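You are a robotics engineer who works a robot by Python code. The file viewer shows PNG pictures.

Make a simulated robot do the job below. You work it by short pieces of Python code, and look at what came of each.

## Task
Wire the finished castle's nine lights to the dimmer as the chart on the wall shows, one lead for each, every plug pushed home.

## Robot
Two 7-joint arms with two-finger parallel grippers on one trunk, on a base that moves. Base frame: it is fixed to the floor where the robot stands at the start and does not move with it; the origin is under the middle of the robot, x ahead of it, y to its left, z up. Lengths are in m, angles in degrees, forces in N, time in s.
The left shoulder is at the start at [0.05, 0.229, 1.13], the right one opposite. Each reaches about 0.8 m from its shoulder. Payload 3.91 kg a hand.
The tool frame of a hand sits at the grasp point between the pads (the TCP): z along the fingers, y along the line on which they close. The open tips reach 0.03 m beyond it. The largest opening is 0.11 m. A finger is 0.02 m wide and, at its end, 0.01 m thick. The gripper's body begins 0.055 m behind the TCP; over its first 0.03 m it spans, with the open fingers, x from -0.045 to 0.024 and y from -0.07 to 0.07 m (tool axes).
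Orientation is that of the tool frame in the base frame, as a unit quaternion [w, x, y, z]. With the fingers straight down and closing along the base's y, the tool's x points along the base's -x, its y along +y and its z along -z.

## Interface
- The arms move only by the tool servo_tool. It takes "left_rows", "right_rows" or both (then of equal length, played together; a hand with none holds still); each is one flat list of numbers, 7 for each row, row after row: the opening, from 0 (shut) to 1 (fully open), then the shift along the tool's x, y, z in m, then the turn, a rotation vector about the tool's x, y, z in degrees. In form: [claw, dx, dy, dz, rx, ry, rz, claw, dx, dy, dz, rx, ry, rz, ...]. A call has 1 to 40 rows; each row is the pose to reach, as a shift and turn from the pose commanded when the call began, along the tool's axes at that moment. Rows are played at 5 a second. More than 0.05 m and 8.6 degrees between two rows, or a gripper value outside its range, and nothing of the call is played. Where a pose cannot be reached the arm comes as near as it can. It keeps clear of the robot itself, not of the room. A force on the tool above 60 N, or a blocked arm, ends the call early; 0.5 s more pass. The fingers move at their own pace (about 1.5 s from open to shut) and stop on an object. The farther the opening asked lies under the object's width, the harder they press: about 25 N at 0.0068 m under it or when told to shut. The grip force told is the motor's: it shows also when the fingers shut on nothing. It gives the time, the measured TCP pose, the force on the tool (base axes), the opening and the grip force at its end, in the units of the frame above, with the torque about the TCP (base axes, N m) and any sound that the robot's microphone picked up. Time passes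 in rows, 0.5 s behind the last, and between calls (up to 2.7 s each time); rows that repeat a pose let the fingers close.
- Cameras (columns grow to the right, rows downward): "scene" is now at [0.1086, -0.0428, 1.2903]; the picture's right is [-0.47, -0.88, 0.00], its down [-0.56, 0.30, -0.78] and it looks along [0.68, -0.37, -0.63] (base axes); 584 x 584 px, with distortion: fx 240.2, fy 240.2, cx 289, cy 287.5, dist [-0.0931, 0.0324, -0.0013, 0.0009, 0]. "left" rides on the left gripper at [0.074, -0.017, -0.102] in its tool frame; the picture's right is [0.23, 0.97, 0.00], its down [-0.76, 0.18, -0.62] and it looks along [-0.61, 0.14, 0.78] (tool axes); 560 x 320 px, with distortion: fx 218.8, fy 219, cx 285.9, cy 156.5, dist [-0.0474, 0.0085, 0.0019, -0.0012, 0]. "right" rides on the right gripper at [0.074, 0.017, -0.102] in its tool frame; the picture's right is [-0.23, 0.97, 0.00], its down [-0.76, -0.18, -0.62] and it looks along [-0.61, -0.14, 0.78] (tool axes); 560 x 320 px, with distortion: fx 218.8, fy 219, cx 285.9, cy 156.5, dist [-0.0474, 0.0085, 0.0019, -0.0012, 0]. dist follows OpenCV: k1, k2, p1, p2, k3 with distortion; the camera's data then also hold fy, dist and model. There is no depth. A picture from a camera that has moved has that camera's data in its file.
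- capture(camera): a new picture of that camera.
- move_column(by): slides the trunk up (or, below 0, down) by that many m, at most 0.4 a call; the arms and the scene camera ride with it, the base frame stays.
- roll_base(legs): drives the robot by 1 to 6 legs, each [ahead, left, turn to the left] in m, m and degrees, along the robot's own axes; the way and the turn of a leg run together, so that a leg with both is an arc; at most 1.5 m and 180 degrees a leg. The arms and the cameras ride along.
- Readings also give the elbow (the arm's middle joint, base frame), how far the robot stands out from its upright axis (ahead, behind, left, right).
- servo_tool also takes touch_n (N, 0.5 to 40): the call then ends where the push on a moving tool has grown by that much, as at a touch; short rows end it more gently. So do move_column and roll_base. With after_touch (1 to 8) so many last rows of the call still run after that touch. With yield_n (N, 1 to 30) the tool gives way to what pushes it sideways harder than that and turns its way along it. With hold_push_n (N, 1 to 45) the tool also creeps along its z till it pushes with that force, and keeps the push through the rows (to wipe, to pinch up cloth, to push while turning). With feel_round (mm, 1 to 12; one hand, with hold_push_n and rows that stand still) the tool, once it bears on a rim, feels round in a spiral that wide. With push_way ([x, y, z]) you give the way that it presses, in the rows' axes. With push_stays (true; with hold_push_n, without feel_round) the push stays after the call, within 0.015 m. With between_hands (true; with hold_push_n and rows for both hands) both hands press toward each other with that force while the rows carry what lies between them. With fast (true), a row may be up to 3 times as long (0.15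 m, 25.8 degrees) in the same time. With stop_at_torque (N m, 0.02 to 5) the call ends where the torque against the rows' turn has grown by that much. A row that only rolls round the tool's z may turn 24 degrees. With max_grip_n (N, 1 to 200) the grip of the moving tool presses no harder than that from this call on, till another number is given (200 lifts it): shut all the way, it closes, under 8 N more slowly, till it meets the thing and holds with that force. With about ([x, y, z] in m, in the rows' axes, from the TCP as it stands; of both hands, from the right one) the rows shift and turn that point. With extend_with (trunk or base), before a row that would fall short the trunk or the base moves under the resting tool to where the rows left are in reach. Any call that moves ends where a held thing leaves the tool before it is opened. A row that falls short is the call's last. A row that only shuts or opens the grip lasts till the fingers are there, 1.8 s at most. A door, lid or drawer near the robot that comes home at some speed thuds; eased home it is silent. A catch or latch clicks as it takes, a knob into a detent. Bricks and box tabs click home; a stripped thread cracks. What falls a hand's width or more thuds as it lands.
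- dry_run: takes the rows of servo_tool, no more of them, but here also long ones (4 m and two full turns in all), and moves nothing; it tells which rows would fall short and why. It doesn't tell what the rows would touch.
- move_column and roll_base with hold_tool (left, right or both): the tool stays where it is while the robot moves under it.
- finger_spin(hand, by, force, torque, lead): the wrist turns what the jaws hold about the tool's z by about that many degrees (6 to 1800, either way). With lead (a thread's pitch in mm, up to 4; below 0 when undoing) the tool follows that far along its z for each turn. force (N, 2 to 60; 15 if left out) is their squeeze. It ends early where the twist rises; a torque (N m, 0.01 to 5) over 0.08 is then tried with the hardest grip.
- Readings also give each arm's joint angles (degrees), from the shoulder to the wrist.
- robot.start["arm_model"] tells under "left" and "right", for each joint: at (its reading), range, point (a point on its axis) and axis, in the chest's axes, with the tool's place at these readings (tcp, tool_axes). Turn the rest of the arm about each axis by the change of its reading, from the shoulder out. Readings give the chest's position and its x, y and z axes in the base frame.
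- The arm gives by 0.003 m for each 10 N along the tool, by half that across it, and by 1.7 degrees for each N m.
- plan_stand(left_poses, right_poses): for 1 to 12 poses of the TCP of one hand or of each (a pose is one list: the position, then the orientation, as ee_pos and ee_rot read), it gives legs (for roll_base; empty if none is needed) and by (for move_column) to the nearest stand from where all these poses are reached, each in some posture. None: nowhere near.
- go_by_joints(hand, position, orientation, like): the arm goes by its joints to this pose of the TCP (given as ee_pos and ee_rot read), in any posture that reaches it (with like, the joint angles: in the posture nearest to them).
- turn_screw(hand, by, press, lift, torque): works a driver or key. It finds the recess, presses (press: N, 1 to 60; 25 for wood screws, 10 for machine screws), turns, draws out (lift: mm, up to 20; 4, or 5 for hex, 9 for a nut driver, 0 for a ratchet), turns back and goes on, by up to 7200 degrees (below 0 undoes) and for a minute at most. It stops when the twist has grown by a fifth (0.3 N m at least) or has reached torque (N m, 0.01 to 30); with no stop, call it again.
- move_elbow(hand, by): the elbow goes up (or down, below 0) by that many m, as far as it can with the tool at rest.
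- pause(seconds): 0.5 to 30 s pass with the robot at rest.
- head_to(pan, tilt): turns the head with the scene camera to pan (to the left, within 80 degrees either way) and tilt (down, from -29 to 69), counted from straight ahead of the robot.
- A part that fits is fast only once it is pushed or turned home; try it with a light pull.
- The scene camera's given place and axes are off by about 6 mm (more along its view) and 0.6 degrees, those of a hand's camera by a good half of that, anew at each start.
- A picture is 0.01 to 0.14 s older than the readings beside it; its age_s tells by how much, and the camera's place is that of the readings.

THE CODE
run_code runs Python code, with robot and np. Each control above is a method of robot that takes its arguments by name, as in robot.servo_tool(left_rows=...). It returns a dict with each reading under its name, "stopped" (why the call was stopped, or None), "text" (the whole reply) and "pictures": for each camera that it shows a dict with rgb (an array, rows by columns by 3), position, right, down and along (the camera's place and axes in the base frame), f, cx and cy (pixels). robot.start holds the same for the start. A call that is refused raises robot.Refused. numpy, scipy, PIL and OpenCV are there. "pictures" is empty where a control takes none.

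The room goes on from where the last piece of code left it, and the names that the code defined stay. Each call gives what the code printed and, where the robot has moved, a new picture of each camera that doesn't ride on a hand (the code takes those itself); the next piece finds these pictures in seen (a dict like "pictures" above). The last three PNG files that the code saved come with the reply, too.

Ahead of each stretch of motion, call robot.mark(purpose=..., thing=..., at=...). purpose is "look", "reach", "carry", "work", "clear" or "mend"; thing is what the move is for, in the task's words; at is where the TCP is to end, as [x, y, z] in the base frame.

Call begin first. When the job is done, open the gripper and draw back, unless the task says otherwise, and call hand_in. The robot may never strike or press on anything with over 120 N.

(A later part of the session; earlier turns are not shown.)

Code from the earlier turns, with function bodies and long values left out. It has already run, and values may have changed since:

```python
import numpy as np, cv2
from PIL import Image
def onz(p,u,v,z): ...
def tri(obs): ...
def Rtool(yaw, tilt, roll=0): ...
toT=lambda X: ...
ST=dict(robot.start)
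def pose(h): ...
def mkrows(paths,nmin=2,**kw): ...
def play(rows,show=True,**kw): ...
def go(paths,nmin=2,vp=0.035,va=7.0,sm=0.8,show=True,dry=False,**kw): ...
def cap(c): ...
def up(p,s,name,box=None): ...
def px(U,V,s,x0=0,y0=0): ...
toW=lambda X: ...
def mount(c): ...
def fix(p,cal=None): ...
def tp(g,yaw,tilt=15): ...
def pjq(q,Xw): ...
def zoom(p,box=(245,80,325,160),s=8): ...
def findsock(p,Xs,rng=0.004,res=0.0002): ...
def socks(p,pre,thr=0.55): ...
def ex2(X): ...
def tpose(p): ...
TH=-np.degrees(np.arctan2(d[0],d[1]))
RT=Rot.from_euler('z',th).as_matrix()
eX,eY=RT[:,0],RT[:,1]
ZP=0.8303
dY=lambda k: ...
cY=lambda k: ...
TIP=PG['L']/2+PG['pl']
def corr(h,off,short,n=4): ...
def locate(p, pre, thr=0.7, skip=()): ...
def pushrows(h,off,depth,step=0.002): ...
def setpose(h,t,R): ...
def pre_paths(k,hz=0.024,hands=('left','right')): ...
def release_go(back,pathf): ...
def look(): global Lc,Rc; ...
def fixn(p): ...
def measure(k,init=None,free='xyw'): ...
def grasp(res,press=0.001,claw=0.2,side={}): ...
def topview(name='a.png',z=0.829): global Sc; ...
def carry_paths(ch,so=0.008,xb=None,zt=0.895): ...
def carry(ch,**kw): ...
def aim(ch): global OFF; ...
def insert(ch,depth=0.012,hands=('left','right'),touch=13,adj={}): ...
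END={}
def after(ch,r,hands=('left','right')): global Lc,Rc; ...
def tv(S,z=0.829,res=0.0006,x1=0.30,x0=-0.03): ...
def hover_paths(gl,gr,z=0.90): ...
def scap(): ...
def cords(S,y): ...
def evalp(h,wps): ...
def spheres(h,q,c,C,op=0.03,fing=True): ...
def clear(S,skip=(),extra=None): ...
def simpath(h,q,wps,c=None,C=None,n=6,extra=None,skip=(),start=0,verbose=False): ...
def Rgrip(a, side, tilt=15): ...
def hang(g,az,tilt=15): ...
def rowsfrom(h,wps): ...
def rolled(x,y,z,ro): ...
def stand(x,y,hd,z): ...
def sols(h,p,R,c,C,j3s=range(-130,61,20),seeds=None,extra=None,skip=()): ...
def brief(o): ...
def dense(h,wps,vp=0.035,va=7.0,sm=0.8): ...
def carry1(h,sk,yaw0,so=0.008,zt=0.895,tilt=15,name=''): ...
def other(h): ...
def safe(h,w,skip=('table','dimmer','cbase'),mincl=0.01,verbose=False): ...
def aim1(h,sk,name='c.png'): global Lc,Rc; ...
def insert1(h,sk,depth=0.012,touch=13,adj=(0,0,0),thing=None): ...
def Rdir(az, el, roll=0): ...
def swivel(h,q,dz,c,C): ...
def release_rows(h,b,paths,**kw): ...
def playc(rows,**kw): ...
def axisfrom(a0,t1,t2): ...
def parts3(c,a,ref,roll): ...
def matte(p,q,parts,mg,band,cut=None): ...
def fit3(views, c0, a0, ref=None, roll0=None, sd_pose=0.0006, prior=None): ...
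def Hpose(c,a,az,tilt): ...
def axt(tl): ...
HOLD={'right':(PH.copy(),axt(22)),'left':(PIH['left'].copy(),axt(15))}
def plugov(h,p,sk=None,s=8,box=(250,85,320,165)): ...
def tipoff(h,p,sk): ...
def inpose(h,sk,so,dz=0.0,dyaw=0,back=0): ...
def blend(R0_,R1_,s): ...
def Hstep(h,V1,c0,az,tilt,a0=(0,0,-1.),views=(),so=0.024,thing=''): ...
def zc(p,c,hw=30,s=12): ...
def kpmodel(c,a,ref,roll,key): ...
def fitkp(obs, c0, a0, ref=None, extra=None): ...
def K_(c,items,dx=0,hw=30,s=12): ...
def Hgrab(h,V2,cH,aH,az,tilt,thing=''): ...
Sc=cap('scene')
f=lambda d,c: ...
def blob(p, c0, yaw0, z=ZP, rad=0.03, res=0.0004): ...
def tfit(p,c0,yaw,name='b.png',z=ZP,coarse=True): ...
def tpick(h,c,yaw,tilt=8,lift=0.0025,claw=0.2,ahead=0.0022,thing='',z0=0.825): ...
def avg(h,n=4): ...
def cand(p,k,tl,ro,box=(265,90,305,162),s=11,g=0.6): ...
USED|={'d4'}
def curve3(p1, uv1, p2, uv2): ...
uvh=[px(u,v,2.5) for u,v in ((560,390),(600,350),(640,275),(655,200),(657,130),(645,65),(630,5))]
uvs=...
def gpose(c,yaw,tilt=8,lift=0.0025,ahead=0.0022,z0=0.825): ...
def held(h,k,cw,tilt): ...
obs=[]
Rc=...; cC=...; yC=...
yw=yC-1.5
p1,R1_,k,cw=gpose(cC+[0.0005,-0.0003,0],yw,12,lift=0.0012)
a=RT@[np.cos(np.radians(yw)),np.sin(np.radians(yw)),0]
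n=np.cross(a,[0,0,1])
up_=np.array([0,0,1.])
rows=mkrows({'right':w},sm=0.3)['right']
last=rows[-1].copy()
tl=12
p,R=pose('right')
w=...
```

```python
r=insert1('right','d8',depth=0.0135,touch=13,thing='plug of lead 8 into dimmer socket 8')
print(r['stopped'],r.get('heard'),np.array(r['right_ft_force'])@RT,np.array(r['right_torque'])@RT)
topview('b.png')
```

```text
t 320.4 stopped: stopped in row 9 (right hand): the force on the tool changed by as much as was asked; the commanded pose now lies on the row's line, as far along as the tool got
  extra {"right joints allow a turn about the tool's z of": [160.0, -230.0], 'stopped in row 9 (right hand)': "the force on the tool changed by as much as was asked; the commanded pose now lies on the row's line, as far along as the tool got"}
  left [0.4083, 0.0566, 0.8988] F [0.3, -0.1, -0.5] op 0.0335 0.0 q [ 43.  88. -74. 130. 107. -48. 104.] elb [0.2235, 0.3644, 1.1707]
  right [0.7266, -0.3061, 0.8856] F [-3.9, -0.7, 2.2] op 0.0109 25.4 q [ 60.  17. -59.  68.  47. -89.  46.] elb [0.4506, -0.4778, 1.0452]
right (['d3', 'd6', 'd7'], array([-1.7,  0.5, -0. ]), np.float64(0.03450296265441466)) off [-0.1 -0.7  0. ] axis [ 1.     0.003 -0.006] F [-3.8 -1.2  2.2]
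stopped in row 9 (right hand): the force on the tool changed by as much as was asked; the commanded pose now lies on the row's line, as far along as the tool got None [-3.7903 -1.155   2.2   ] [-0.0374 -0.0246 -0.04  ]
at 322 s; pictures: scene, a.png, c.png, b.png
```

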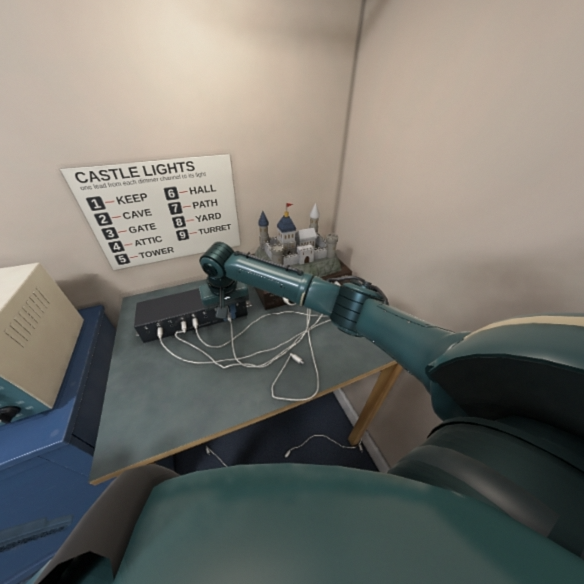

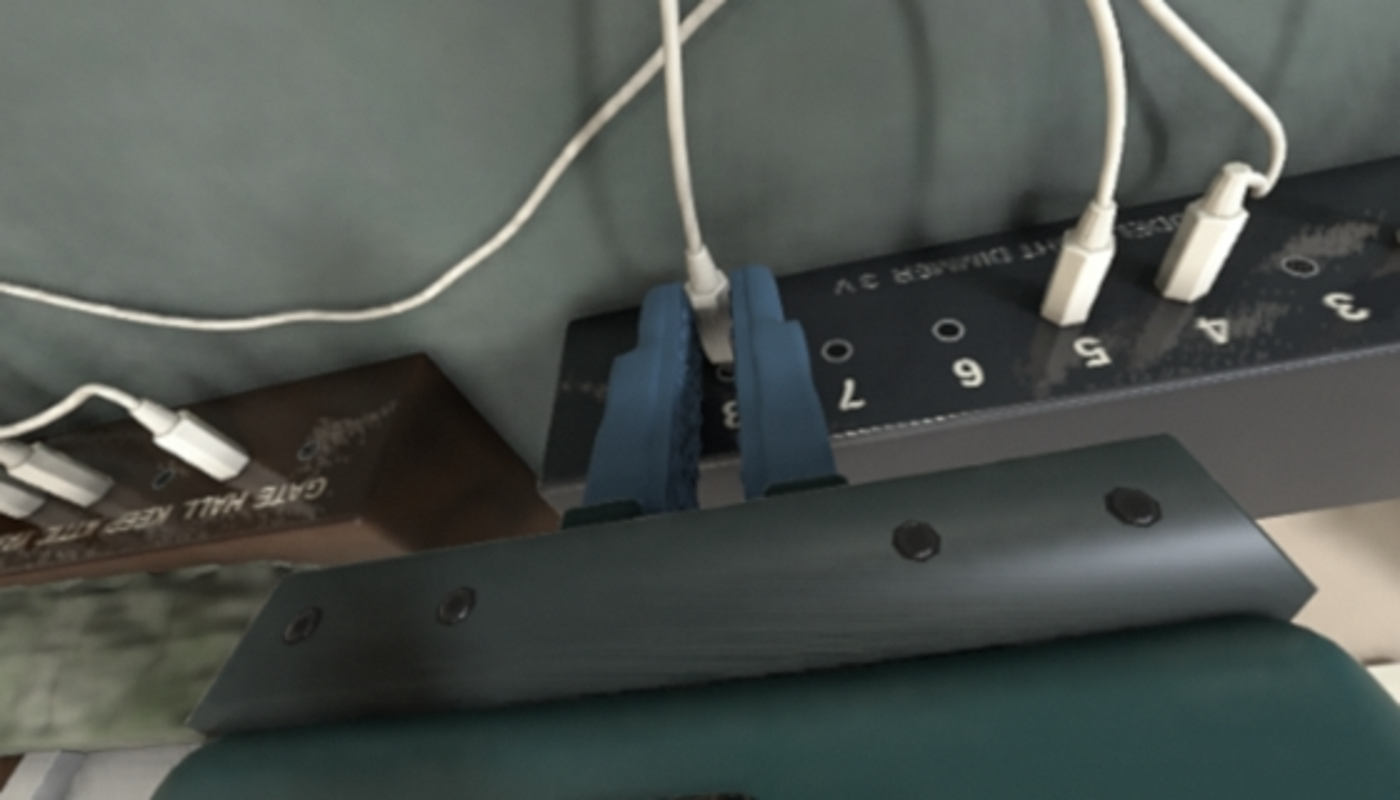

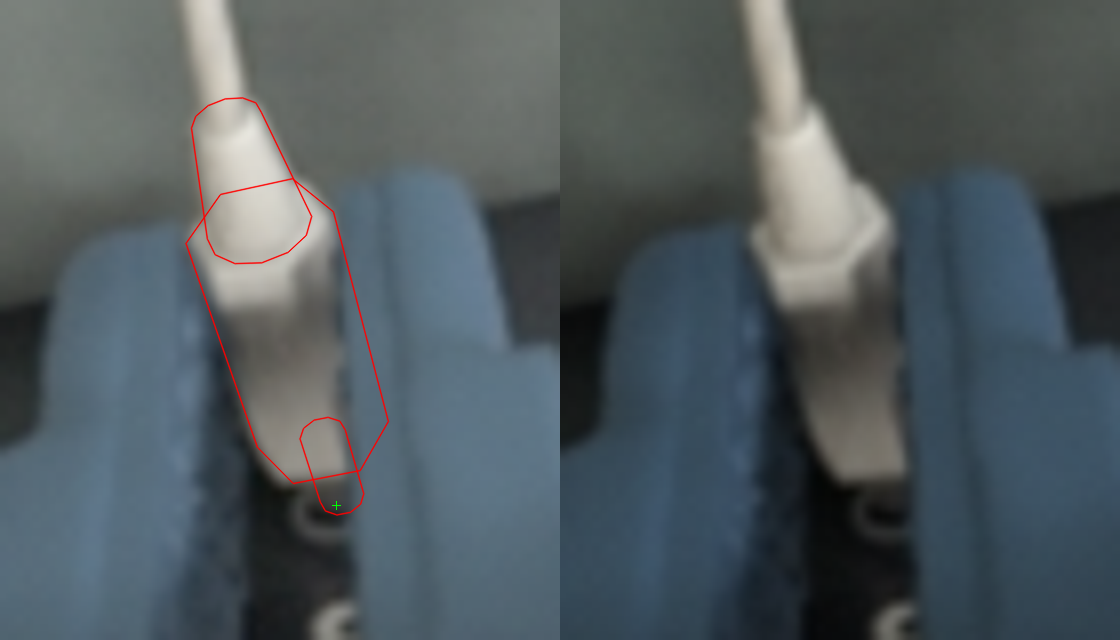

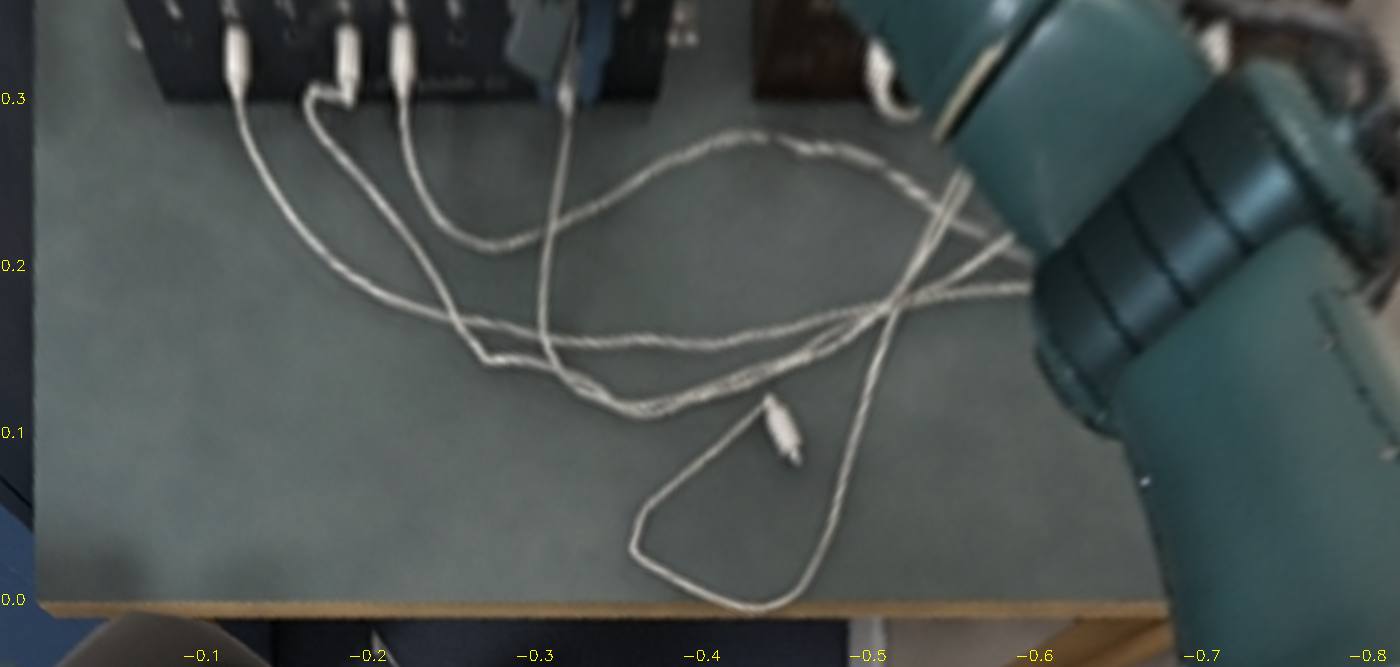

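```python
p,R=pose('right');lat=RT@[0,-0.0006,0.0012]
fw=[-0.003,-0.002]+list(np.linspace(0,0.0125,8));la=[0.5]+[1]*9
rows=np.array([[0,*((lat*l+eX*f)@R),0,0,0] for f,l in zip(fw,la)])
robot.mark(purpose='mend',thing='plug of lead 8 into dimmer socket 8',at=list(p+lat+eX*0.0095))
r=play({'right':rows},touch_n=14);aim1('right','d8')
print(r['stopped'],r.get('heard'),np.array(r['right_ft_force'])@RT,np.array(r['right_torque'])@RT)
```

```text
t 324.2 stopped: None
  extra {"right joints allow a turn about the tool's z of": [160.0, -220.0], 'heard': 'snap'}
  left [0.4081, 0.0575, 0.8992] F [-0.1, -0.4, 0.2] op 0.0335 0.0 q [ 43.  88. -74. 130. 107. -48. 104.] elb [0.2235, 0.3644, 1.1707]
  right [0.7334, -0.3059, 0.8859] F [-12.6, 0.8, 4.1] op 0.0109 24.5 q [ 61.  16. -59.  65.  47. -89.  45.] elb [0.4515, -0.4752, 1.0453]
right (['d3', 'd6', 'd7'], array([-1. ,  0.2,  0.6]), np.float64(0.09492763182700514)) off [-8.1 -0.3 -1. ] axis [ 1.    -0.003 -0.011] F [-12.6  -0.7   4.1]
None snap [-12.6064  -0.6912   4.1   ] [-0.0044  0.2915 -0.02  ]
at 325 s; pictures: scene, a.png, c.png
```

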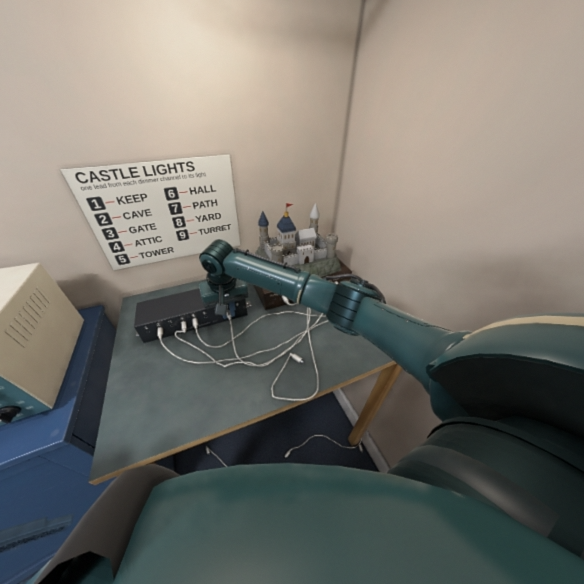

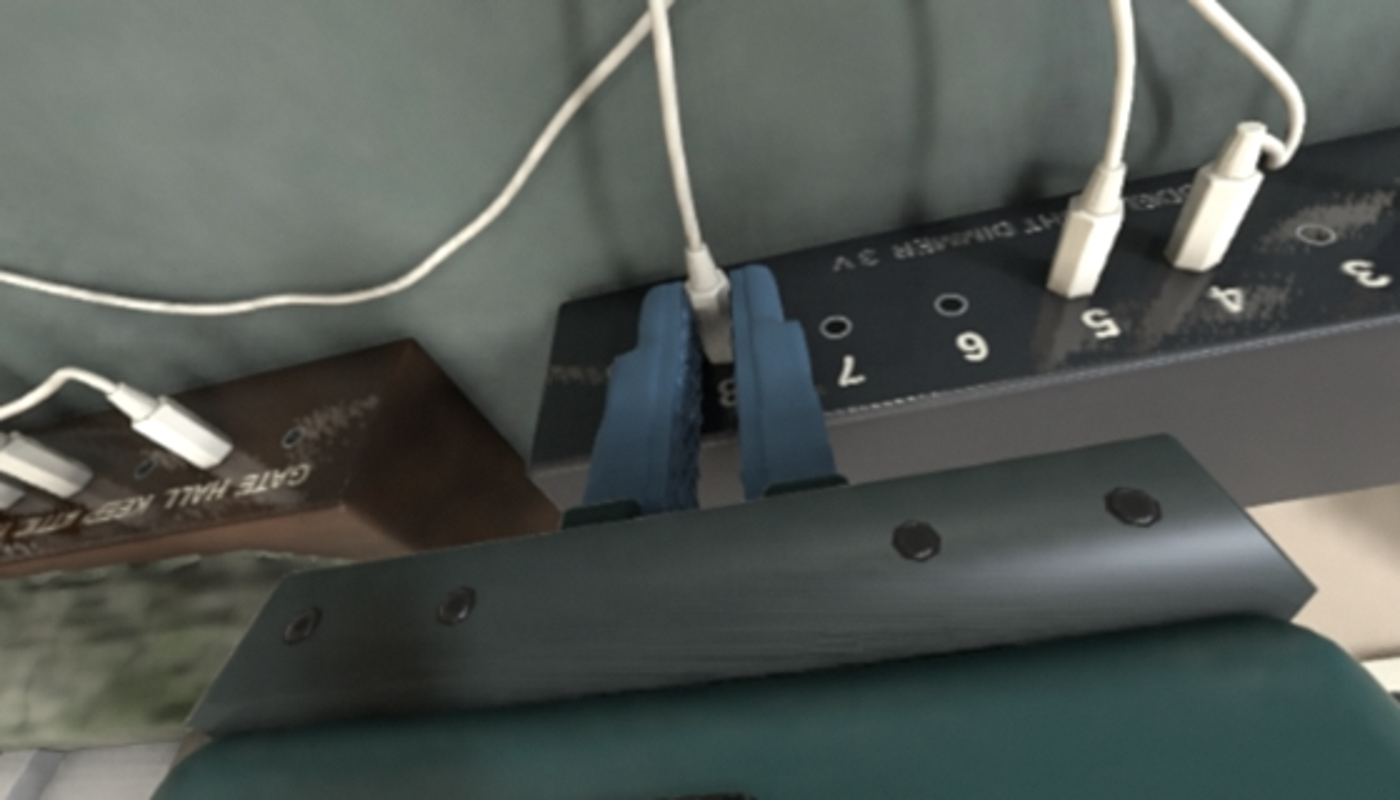

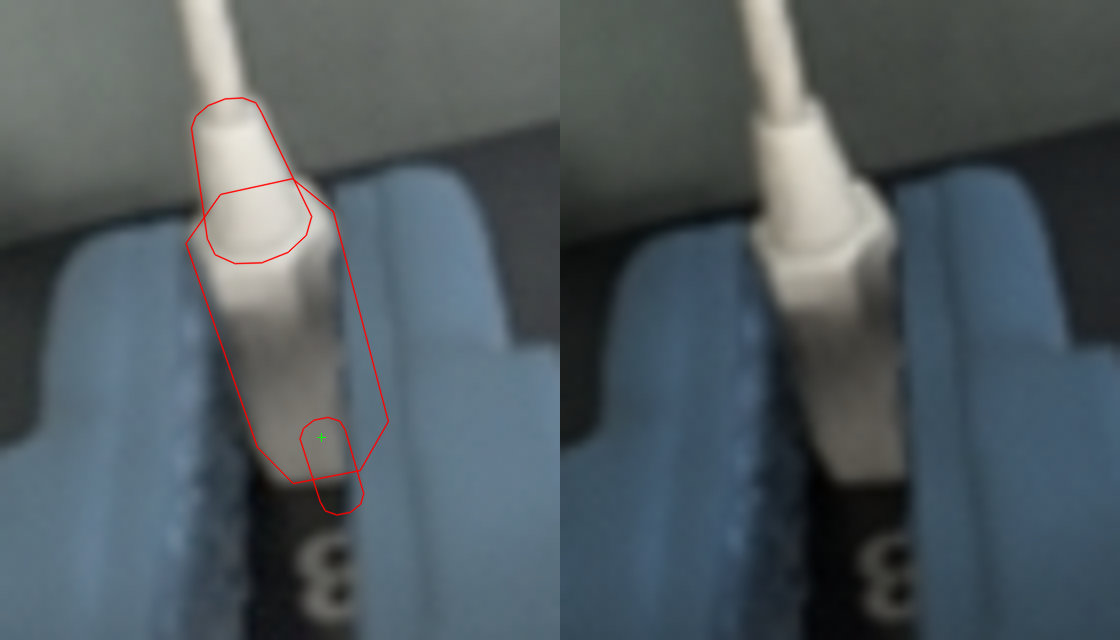

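```python
USED|={'d8'}
for i in range(3):
    S=cap('scene');cB,yB=blob(S,toT(onz(fix(S),296,358,ZP)),205);print(cB,yB)
gB=np.r_[cB,ZP];p,R=pose('right')
for yw in (205,215,225):
  for tl in (8,15):
    w=[(p+[0,0,0.022],R),tp([0.2,-0.36,0.93],60,tl),tp(gB+[0.03,0.02,0.09],140,tl),tp(gB+[0,0,0.04],yw,tl),tp(gB,yw,tl)]
    res=simpath('right',ST['right_joint angles'],w,skip=('table','dimmer','cbase'));print('R',yw,tl,res[0].round(),res[1:])
    w=[tp([0.03,-0.15,0.95],-90,20),tp(gB+[0,0.05,0.07],-120,tl),tp(gB+[0,0,0.04],yw-360,tl),tp(gB,yw-360,tl)]
    res=simpath('left',ST['left_joint angles'],w,skip=('table','dimmer','cbase'));print('L',yw,tl,res[0].round(),res[1:])
```

```text
[ 0.1032 -0.4518] 213.5230719799265
[ 0.1042 -0.4512] 213.88354466697263
[ 0.1039 -0.4515] 214.6432277033765
R 205 8 [  56.   49.  -73.  102.   71.  -93. -148.] ((16.157225233481796, 6), (0.06308527151283412, 'wall:2'))
L 205 8 [  69.  -42.  -88.   12.   79.  -80. -107.] ((-50.0, 1), (0.10770850142774209, 'legL:17'))
R 205 15 [  57.   44.  -72.   96.   74.  -99. -150.] ((10.973630199359235, 6), (0.06563862529077102, 'castle:9'))
L 205 15 [  68.  -40.  -79.   11.   75.  -83. -110.] ((-50.0, 1), (0.10770850142774209, 'legL:17'))
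R 215 8 [  57.   48.  -74.  103.   70.  -93. -157.] ((15.145171863113688, 7), (0.06436514062375871, 'wall:2'))
L 215 8 [ 69. -41. -88.  14.  78. -79. -96.] ((-17.72681887155524, 2), (0.10770850142774209, 'legL:17'))
R 215 15 [  58.   44.  -74.   97.   72. -100. -158.] ((10.166231130180634, 6), (0.06563862529077102, 'castle:9'))
L 215 15 [  68.  -39.  -84.   14.   82.  -81. -100.] ((-50.0, 1), (0.10770850142774209, 'legL:17'))
R 225 8 [  58.   48.  -75.  104.   69.  -93. -166.] ((6.286549689327899, 7), (0.06510493580011974, 'wall:2'))
L 225 8 [ 68. -36. -88.  23.  77. -79. -81.] ((-13.11261968446371, 2), (0.10770850142774209, 'legL:17'))
R 225 15 [  59.   43.  -75.   98.   70. -100. -166.] ((5.608306849377868, 7), (0.06563862529077102, 'castle:9'))
L 225 15 [ 68. -35. -84.  20.  81. -78. -87.] ((-12.469679039083907, 2), (0.10770850142774209, 'legL:17'))
at 328 s; pictures: none, as the robot has not moved
```

```python
p,R=pose('right');gB=np.array([0.106,-0.452,ZP]);tl=12
w=[(p-eX*0.005+[0,0,0.024],R,0.2,0.015),(*tp([0.205,-0.36,0.92],60,tl),0.2),(*tp(gB+[0.03,0.025,0.075],140,tl),0.2),(*tp(gB+[0,0,0.04],216,tl),0.2,0.02)]
safe('right',w+[tp(gB,222,tl)])
robot.mark(purpose='reach',thing='free plug of lead 6',at=list(tp(gB,220,tl)[0]))
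playc(release_rows('right',0.005,{'right':w},va=7.8))
Rc=cap('right');up(Rc,2.5,'a.png');cB,yB=tfit(Rc,gB,222)
```

```text
right [  59.   45.  -76.  100.   71.  -97. -164.] ((8.227831402836898, 7), (0.0663330266160661, 'castle:9'))
t 335.9 stopped: None
  extra {"right joints allow a turn about the tool's z of": [330.0, -10.0]}
  left [0.4104, 0.056, 0.8987] F [-0.2, 0.0, -0.3] op 0.0335 0.0 q [ 43.  88. -74. 130. 106. -48. 104.] elb [0.2235, 0.3644, 1.1707]
  right [0.5535, -0.4168, 0.8898] F [0.3, 0.8, 0.1] op 0.0219 0.0 q [  61.   47.  -72.  102.   74. -100. -158.] elb [0.3798, -0.618, 1.0828]
plug [ 0.1067 -0.4527  0.8303] yaw 222.6 err 0.151 coarse [ 0.1056 -0.4537] 222
at 336 s; pictures: scene, a.png, b.png
```

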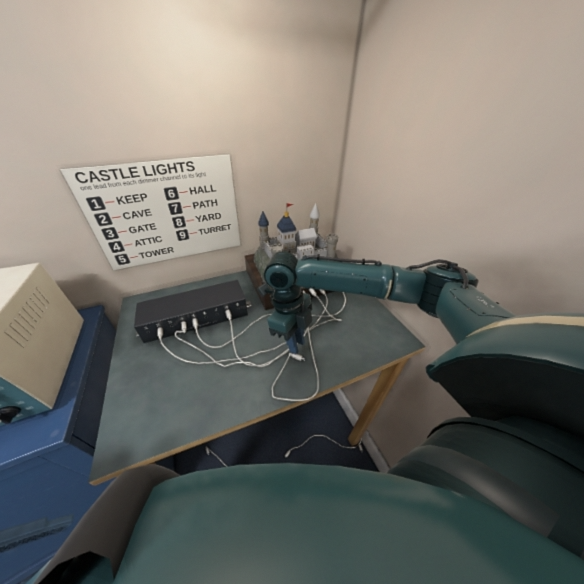

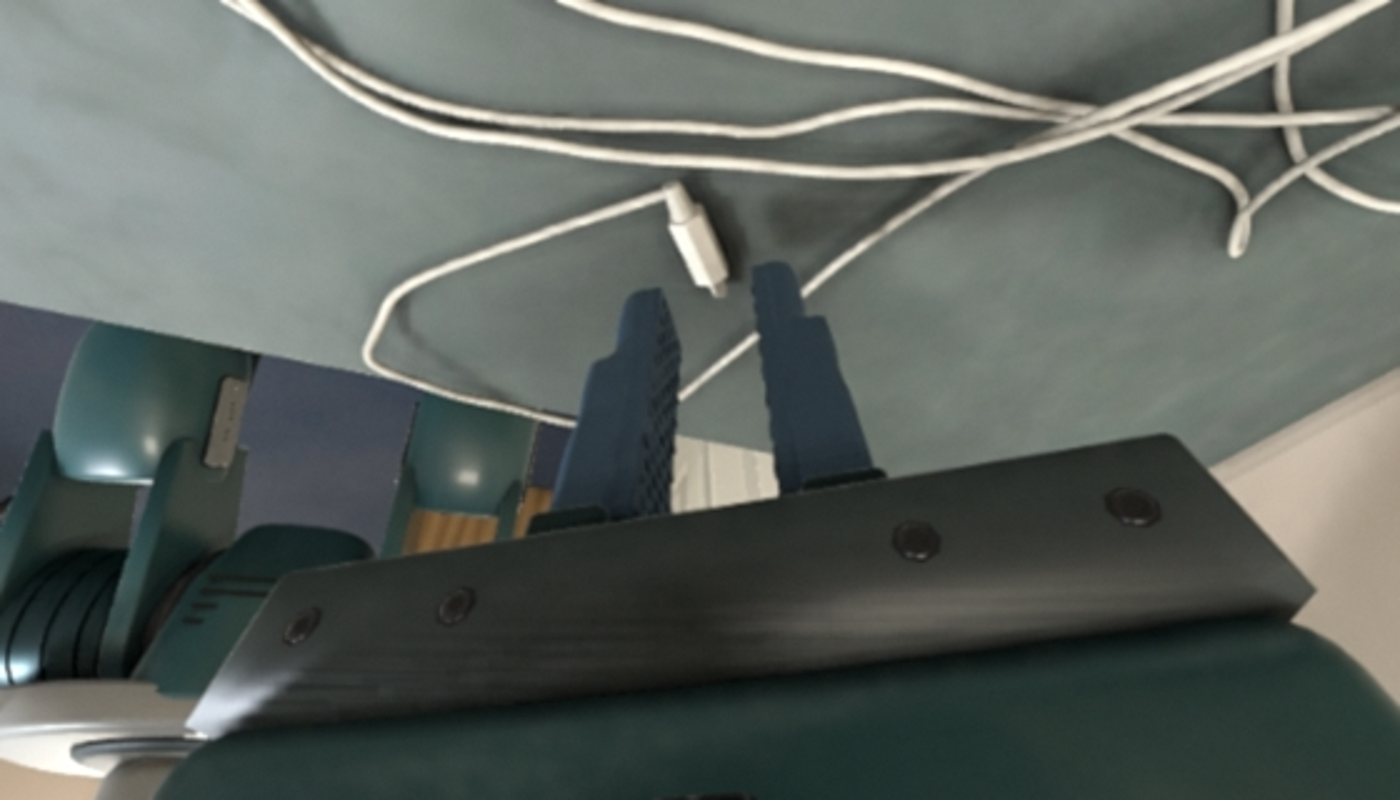

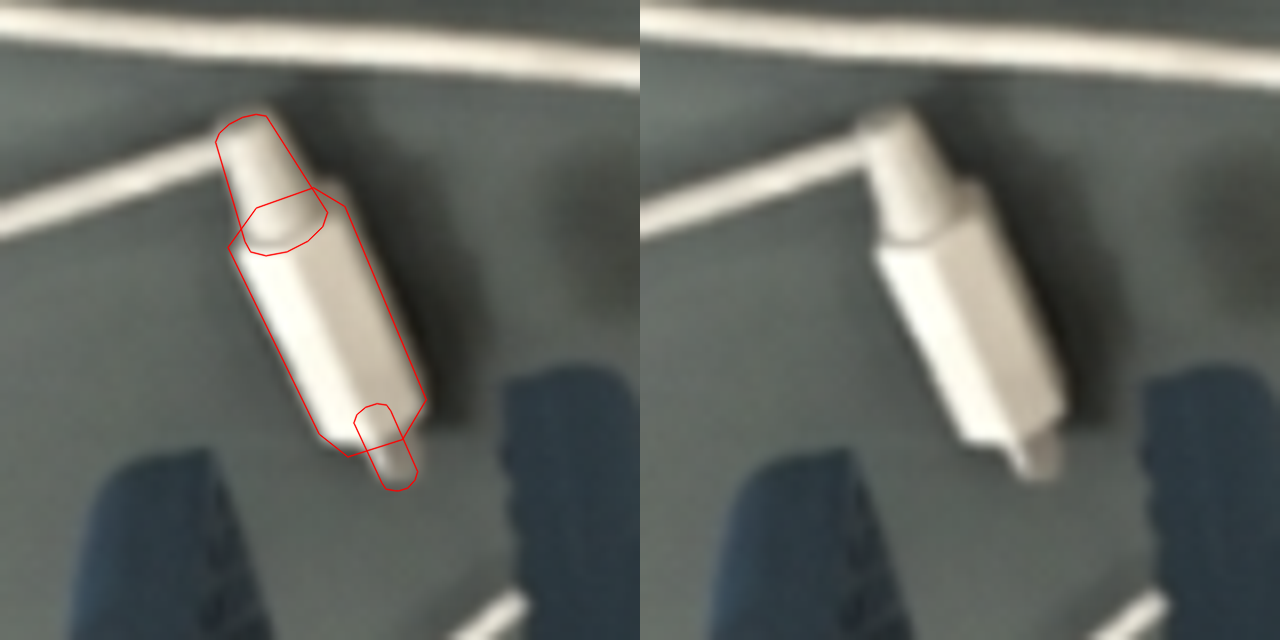

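```python
Rc=cap('right');cB,yB=tfit(Rc,cB,yB+2)
aB=np.array([np.cos(np.radians(yB)),np.sin(np.radians(yB)),0])
G=tpick('right',cB-aB*0.0006+[0.0004,-0.0003,0],min(yB+1,225.5),tilt=12,lift=0.001,claw=0.19,thing='free plug of lead 6')
```

```text
plug [ 0.1081 -0.4533  0.8303] yaw 226.8 err 0.152 coarse [ 0.1071 -0.4543] 227
t 341.5 stopped: None
  extra {'left_mean force': [-0.29, -0.21, 0.05], 'right_mean force': [-0.13, -0.25, 0.61], "right joints allow a turn about the tool's z of": [350.0, 0.0]}
  left [0.4104, 0.056, 0.8986] F [-0.3, -0.2, -0.5] op 0.0335 0.1 q [ 43.  88. -74. 130. 106. -48. 104.] elb [0.2235, 0.3644, 1.1707]
  right [0.5514, -0.4156, 0.851] F [0.5, 0.1, -0.1] op 0.0111 24.6 q [  59.   45.  -76.   99.   70.  -97. -167.] elb [0.3835, -0.61, 1.0701]
rows 6 in hand planned [-0.0022  0.      0.0225] kin [-0.0021 -0.0014  0.0207]
at 342 s; pictures: scene, b.png, c.png, a.png
```

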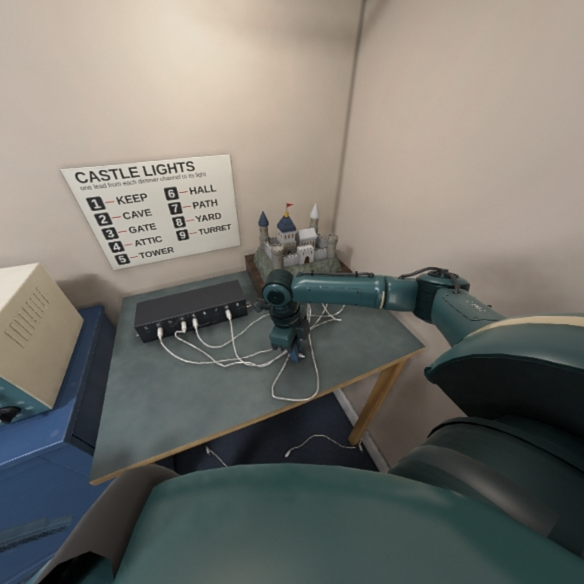

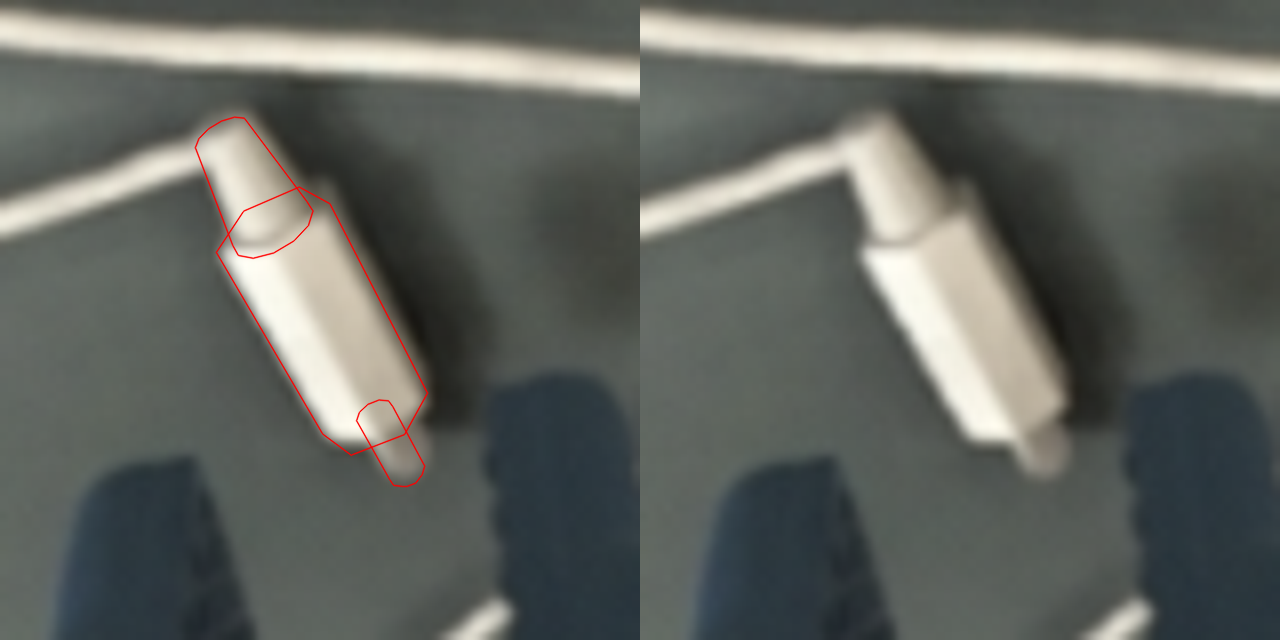

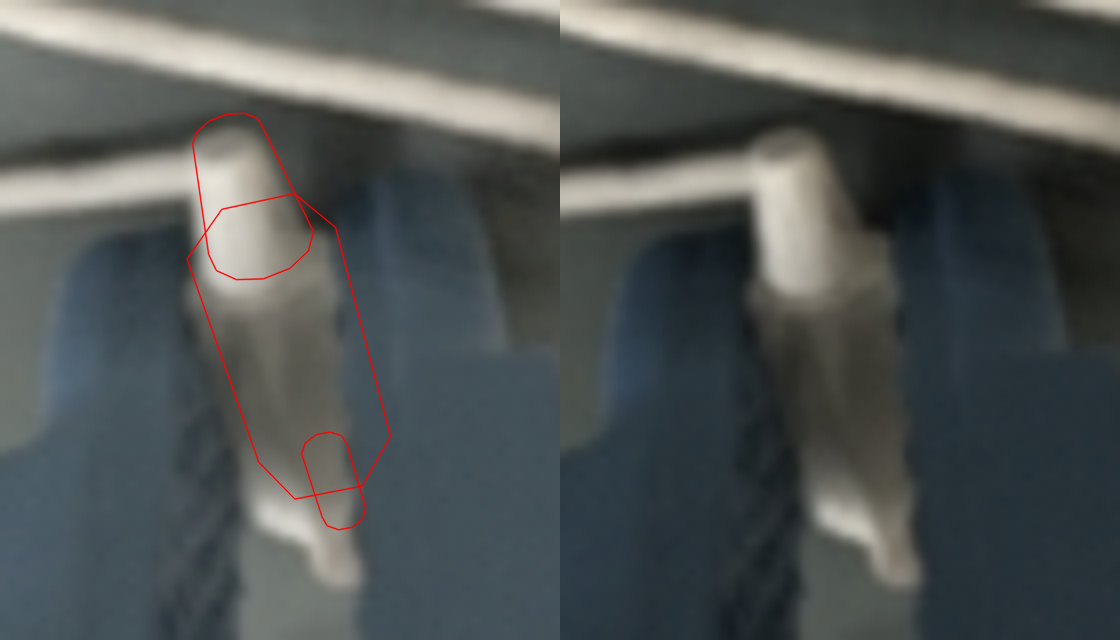

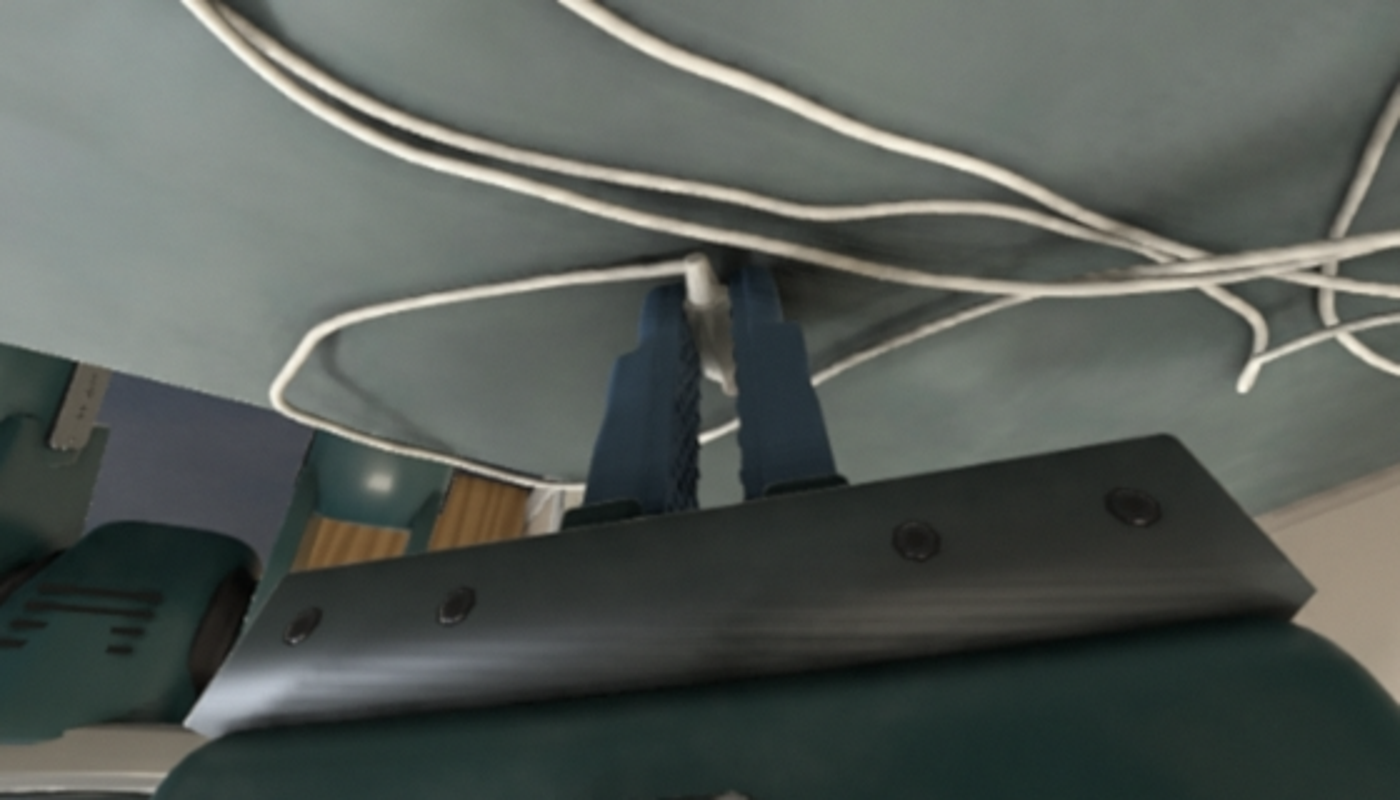

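```python
from scipy.optimize import least_squares
def inhand(h,G,kp,kz,sz=0.0008,x0=8,box=(265,90,305,170),name='b.png',ro=30):
    # kp: dict of v (or (u,v)) picture rows for: boot end centre, rear top, front top, pin tip outline
    t,R=tpose(G);q=fixn(G);r0=0.0058 if ro==30 else 0.0050
    M={'boot':(-0.02195,0),'rear':(-0.01175,r0),'front':(0.01175,r0),'tip':(0.0208,0.0017),'bootout':(-0.02195,-0.0026)}
    def f(x):
        a=axt(x[2]);u=np.array([-a[2],0,a[0]]);k=np.array([x[0]*0.001,0,x[1]*0.001])
        return np.r_[[(pjq(q,t+R@(k+a*M[n][0]+u*M[n][1]))[0][1]-v)/0.4 for n,v in kp.items()],(k[2]-kz)/sz]
    s=least_squares(f,[-2,kz*1000,x0]);x=s.x;k=np.array([x[0]*0.001,0,x[1]*0.001])
    print('in hand',k,'tilt',round(x[2],1),'res',s.fun.round(1),'sd',np.sqrt(np.diag(np.linalg.inv(s.jac.T@s.jac))).round(1))
    Image.fromarray(np.hstack([cand(G,k,x[2],ro,box),np.array(Image.fromarray(G['rgb']).crop(box).resize(((box[2]-box[0])*11,(box[3]-box[1])*11),Image.BICUBIC))])).save(name);return k,x[2]
V=lambda v:px(0,v,8,250,85)[1]
kB,tB=inhand('right',G,{'boot':V(147),'rear':V(315),'front':V(546),'tip':V(586)},0.0202)
```

```text
in hand [-0.0045  0.      0.0196] tilt 3.5 res [ 1.6 -1.3 -0.9  0.5 -0.7] sd [0.5 0.8 0.9]
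at 342 s; pictures: b.png
```

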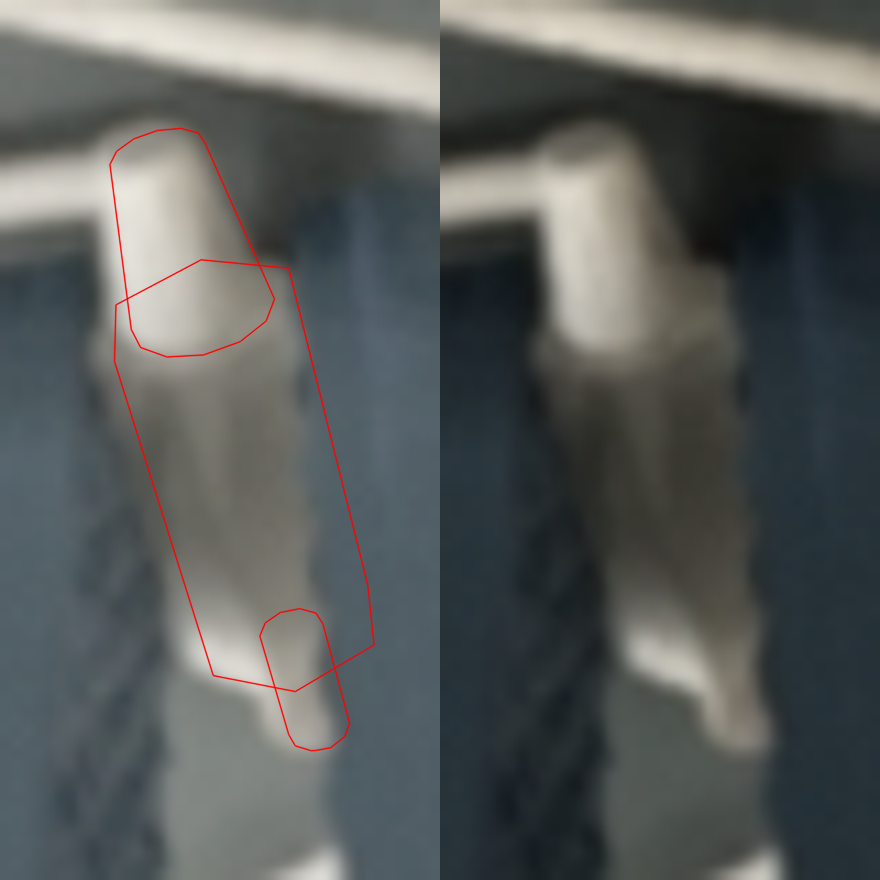

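```python
kB,tB=inhand('right',G,{'boot':V(147),'rear':V(315),'front':V(546),'tip':V(586)},0.0176,sz=0.0003)
HOLD['right']=(kB,axt(tB));tl=8
p,R=pose('right')
w=[(p+RT@[-0.004,0,0.035],R,0,0.02),(*tp([0.105,-0.43,0.94],185,10),0),(*tp([0.135,-0.36,0.96],105,tl),0),(*tp([0.215,-0.275,0.915],18,tl),0),(*inpose('right','d6',0.010,0.005,0,0.008),0,0.014),(*inpose('right','d6',0.010),0,0.006)]
safe('right',w)
robot.mark(purpose='carry',thing='plug of lead 6 to dimmer socket 6',at=list(w[-1][0]))
go({'right':w},va=7.8)
aim1('right','d6')
```

```text
in hand [-0.003   0.      0.0175] tilt 4.8 res [ 1.  -0.9 -0.6  0.3 -0.2] sd [0.3 0.3 0.7]
right [ 64.   6. -62.  55.  51. -91.  47.] ((5.0741884872171, 7), (0.07489662846026364, 'wall:2'))
t 350.1 stopped: None
  extra {"right joints allow a turn about the tool's z of": [130.0, -220.0]}
  left [0.4104, 0.0559, 0.8986] F [0.1, -0.6, -0.3] op 0.0335 0.1 q [ 43.  88. -74. 130. 106. -48. 104.] elb [0.2235, 0.3644, 1.1707]
  right [0.7238, -0.2434, 0.8835] F [0.4, -0.6, -0.1] op 0.0108 25.0 q [ 67.   7. -67.  56.  56. -88.  48.] elb [0.4707, -0.4295, 1.0711]
right (['d1', 'd3', 'd9'], array([-1.5,  0.7,  0.3]), np.float64(0.10412982955296002)) off [11.3 -1.5 -3.4] axis [1.    0.004 0.007] F [ 0.5 -0.5 -0.1]
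at 351 s; pictures: scene, b.png, a.png, c.png
```

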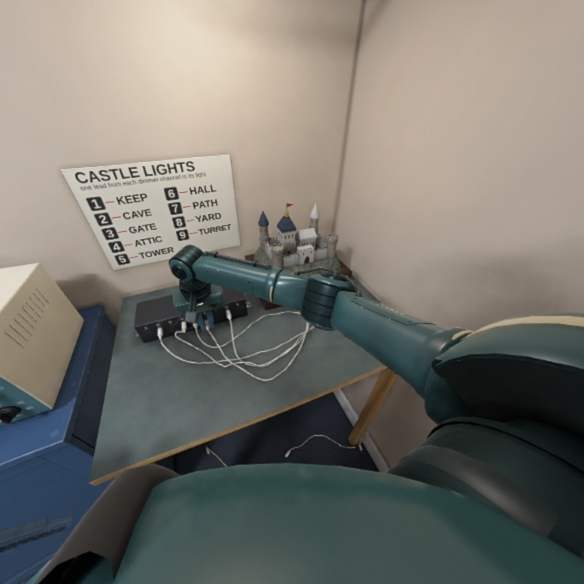

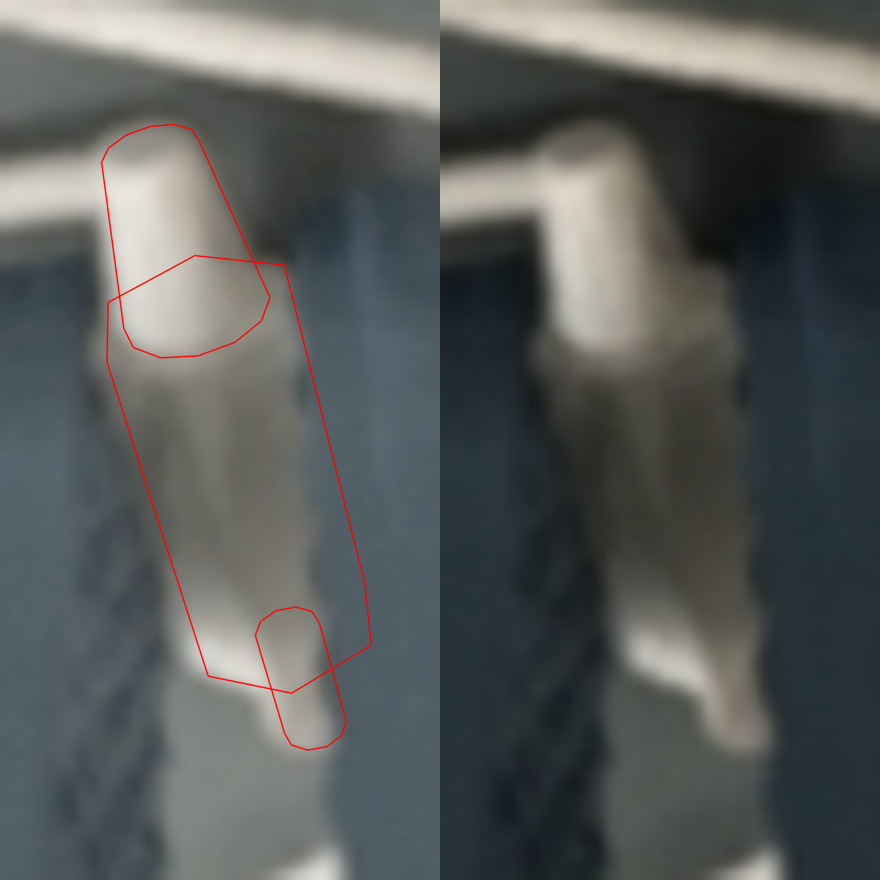

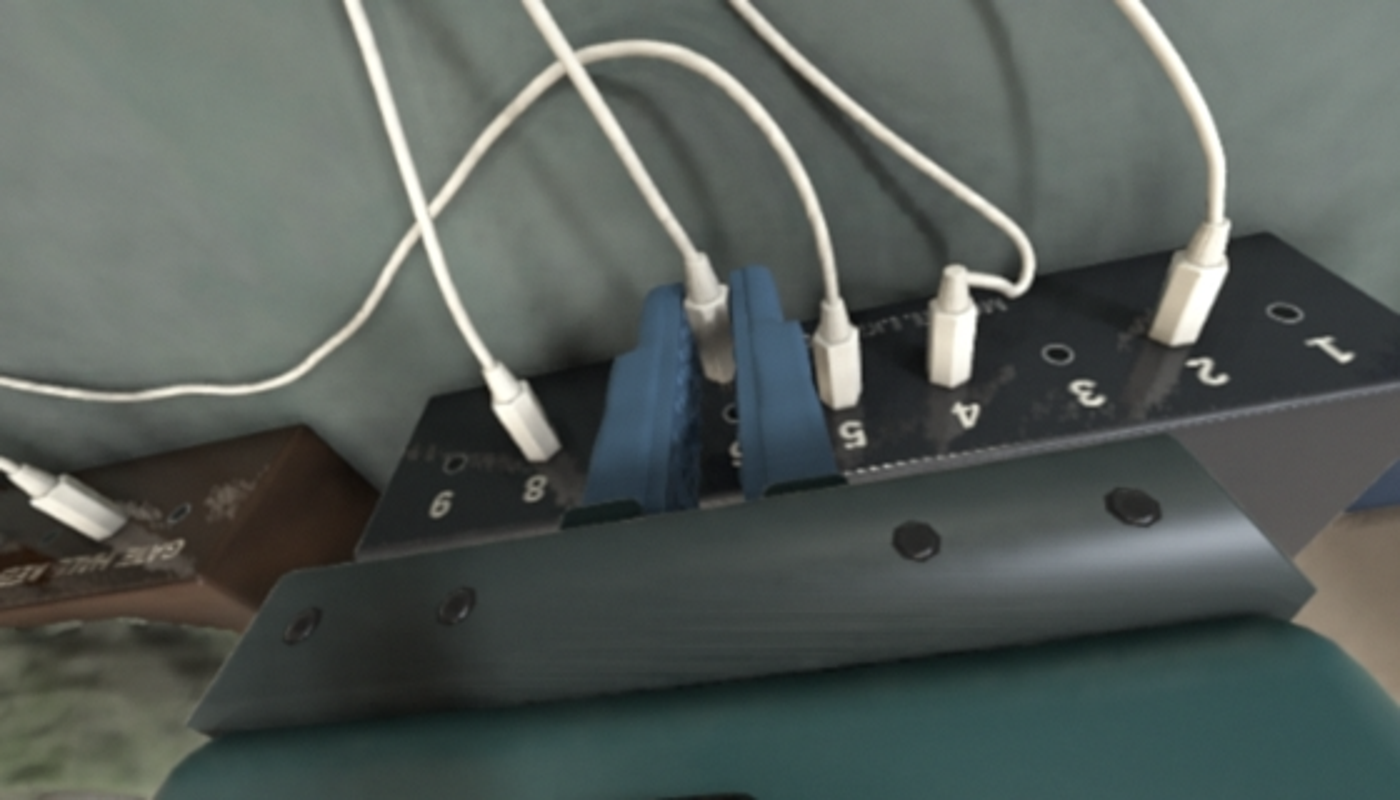

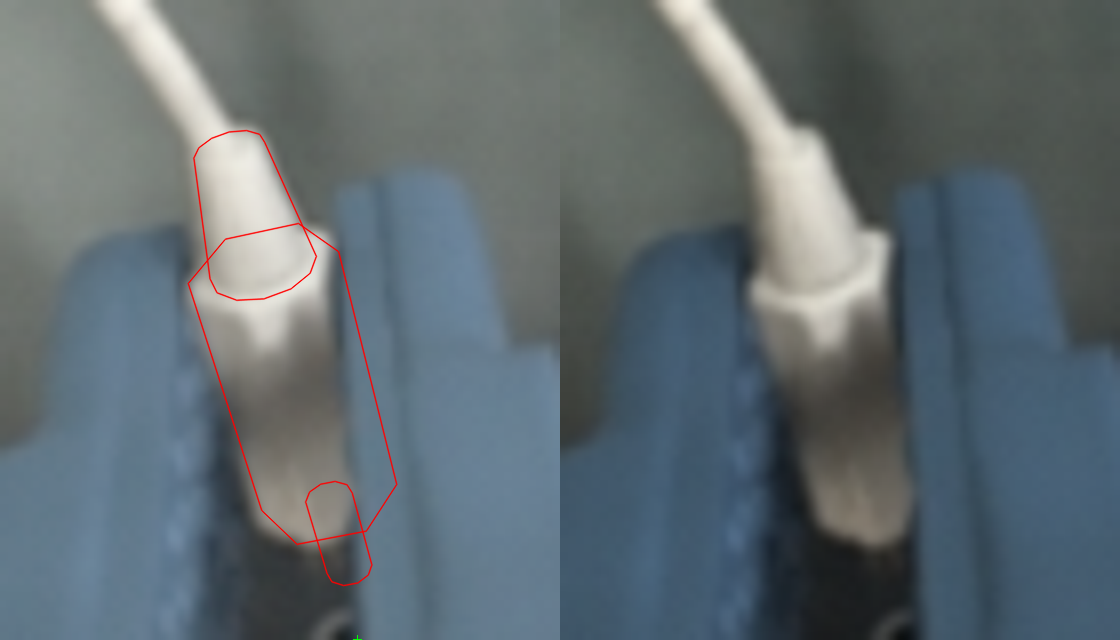

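```python
def insert2(h,sk,depth=0.0135,touch=14,adj=(0,0,0),over=0.0005,thing=None):
    p,R=pose(h);o=RT@(OFF[h]+np.array(adj));c_,a_=HOLD[h];r_=R@(c_+a_*TIP-mount(h)[0]);r_/=np.linalg.norm(r_)
    s0=min(0.0045,max(0.002,(o@eX-0.002)/(r_@eX)));a=o-r_*s0;b=o+r_*over;e=b+eX*(depth-over*(r_@eX))
    P=[a*0.4,a*0.8,a]+[a+(b-a)*t for t in(1/3,2/3,1)]+[b+(e-b)*(i+1)/8 for i in range(8)]
    rows=np.array([[0,*(d@R),0,0,0] for d in P]);END[h]=(p+e,R)
    robot.mark(purpose='work',thing=thing or sk,at=list(p+o+eX*0.0095))
    r=play({h:rows},touch_n=touch);aim1(h,sk)
    print(r['stopped'],'HEARD',r.get('heard'),'torque',np.array(r[h+'_torque'])@RT)
    return r
r=insert2('right','d6',adj=(0,0.0002,0),thing='plug of lead 6 into dimmer socket 6')
```

```text
t 354.0 stopped: None
  extra {"right joints allow a turn about the tool's z of": [140.0, -210.0], 'heard': 'snap'}
  left [0.4086, 0.0566, 0.8991] F [-0.2, -0.1, 0.0] op 0.0335 0.0 q [ 43.  88. -74. 130. 106. -48. 104.] elb [0.2235, 0.3644, 1.1707]
  right [0.7454, -0.2463, 0.8805] F [-9.9, 0.1, 3.8] op 0.0108 24.9 q [ 69.   3. -66.  44.  57. -86.  42.] elb [0.4751, -0.4055, 1.0805]
right (['d1', 'd3', 'd9'], array([-2.2,  0.6, -0. ]), np.float64(0.13160918885017736)) off [-9.3 -0.3  0.4] axis [ 1.     0.006 -0.004] F [-9.8 -1.1  3.8]
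None HEARD snap torque [-0.03    0.1676 -0.02  ]
at 354 s; pictures: scene, a.png, c.png
```

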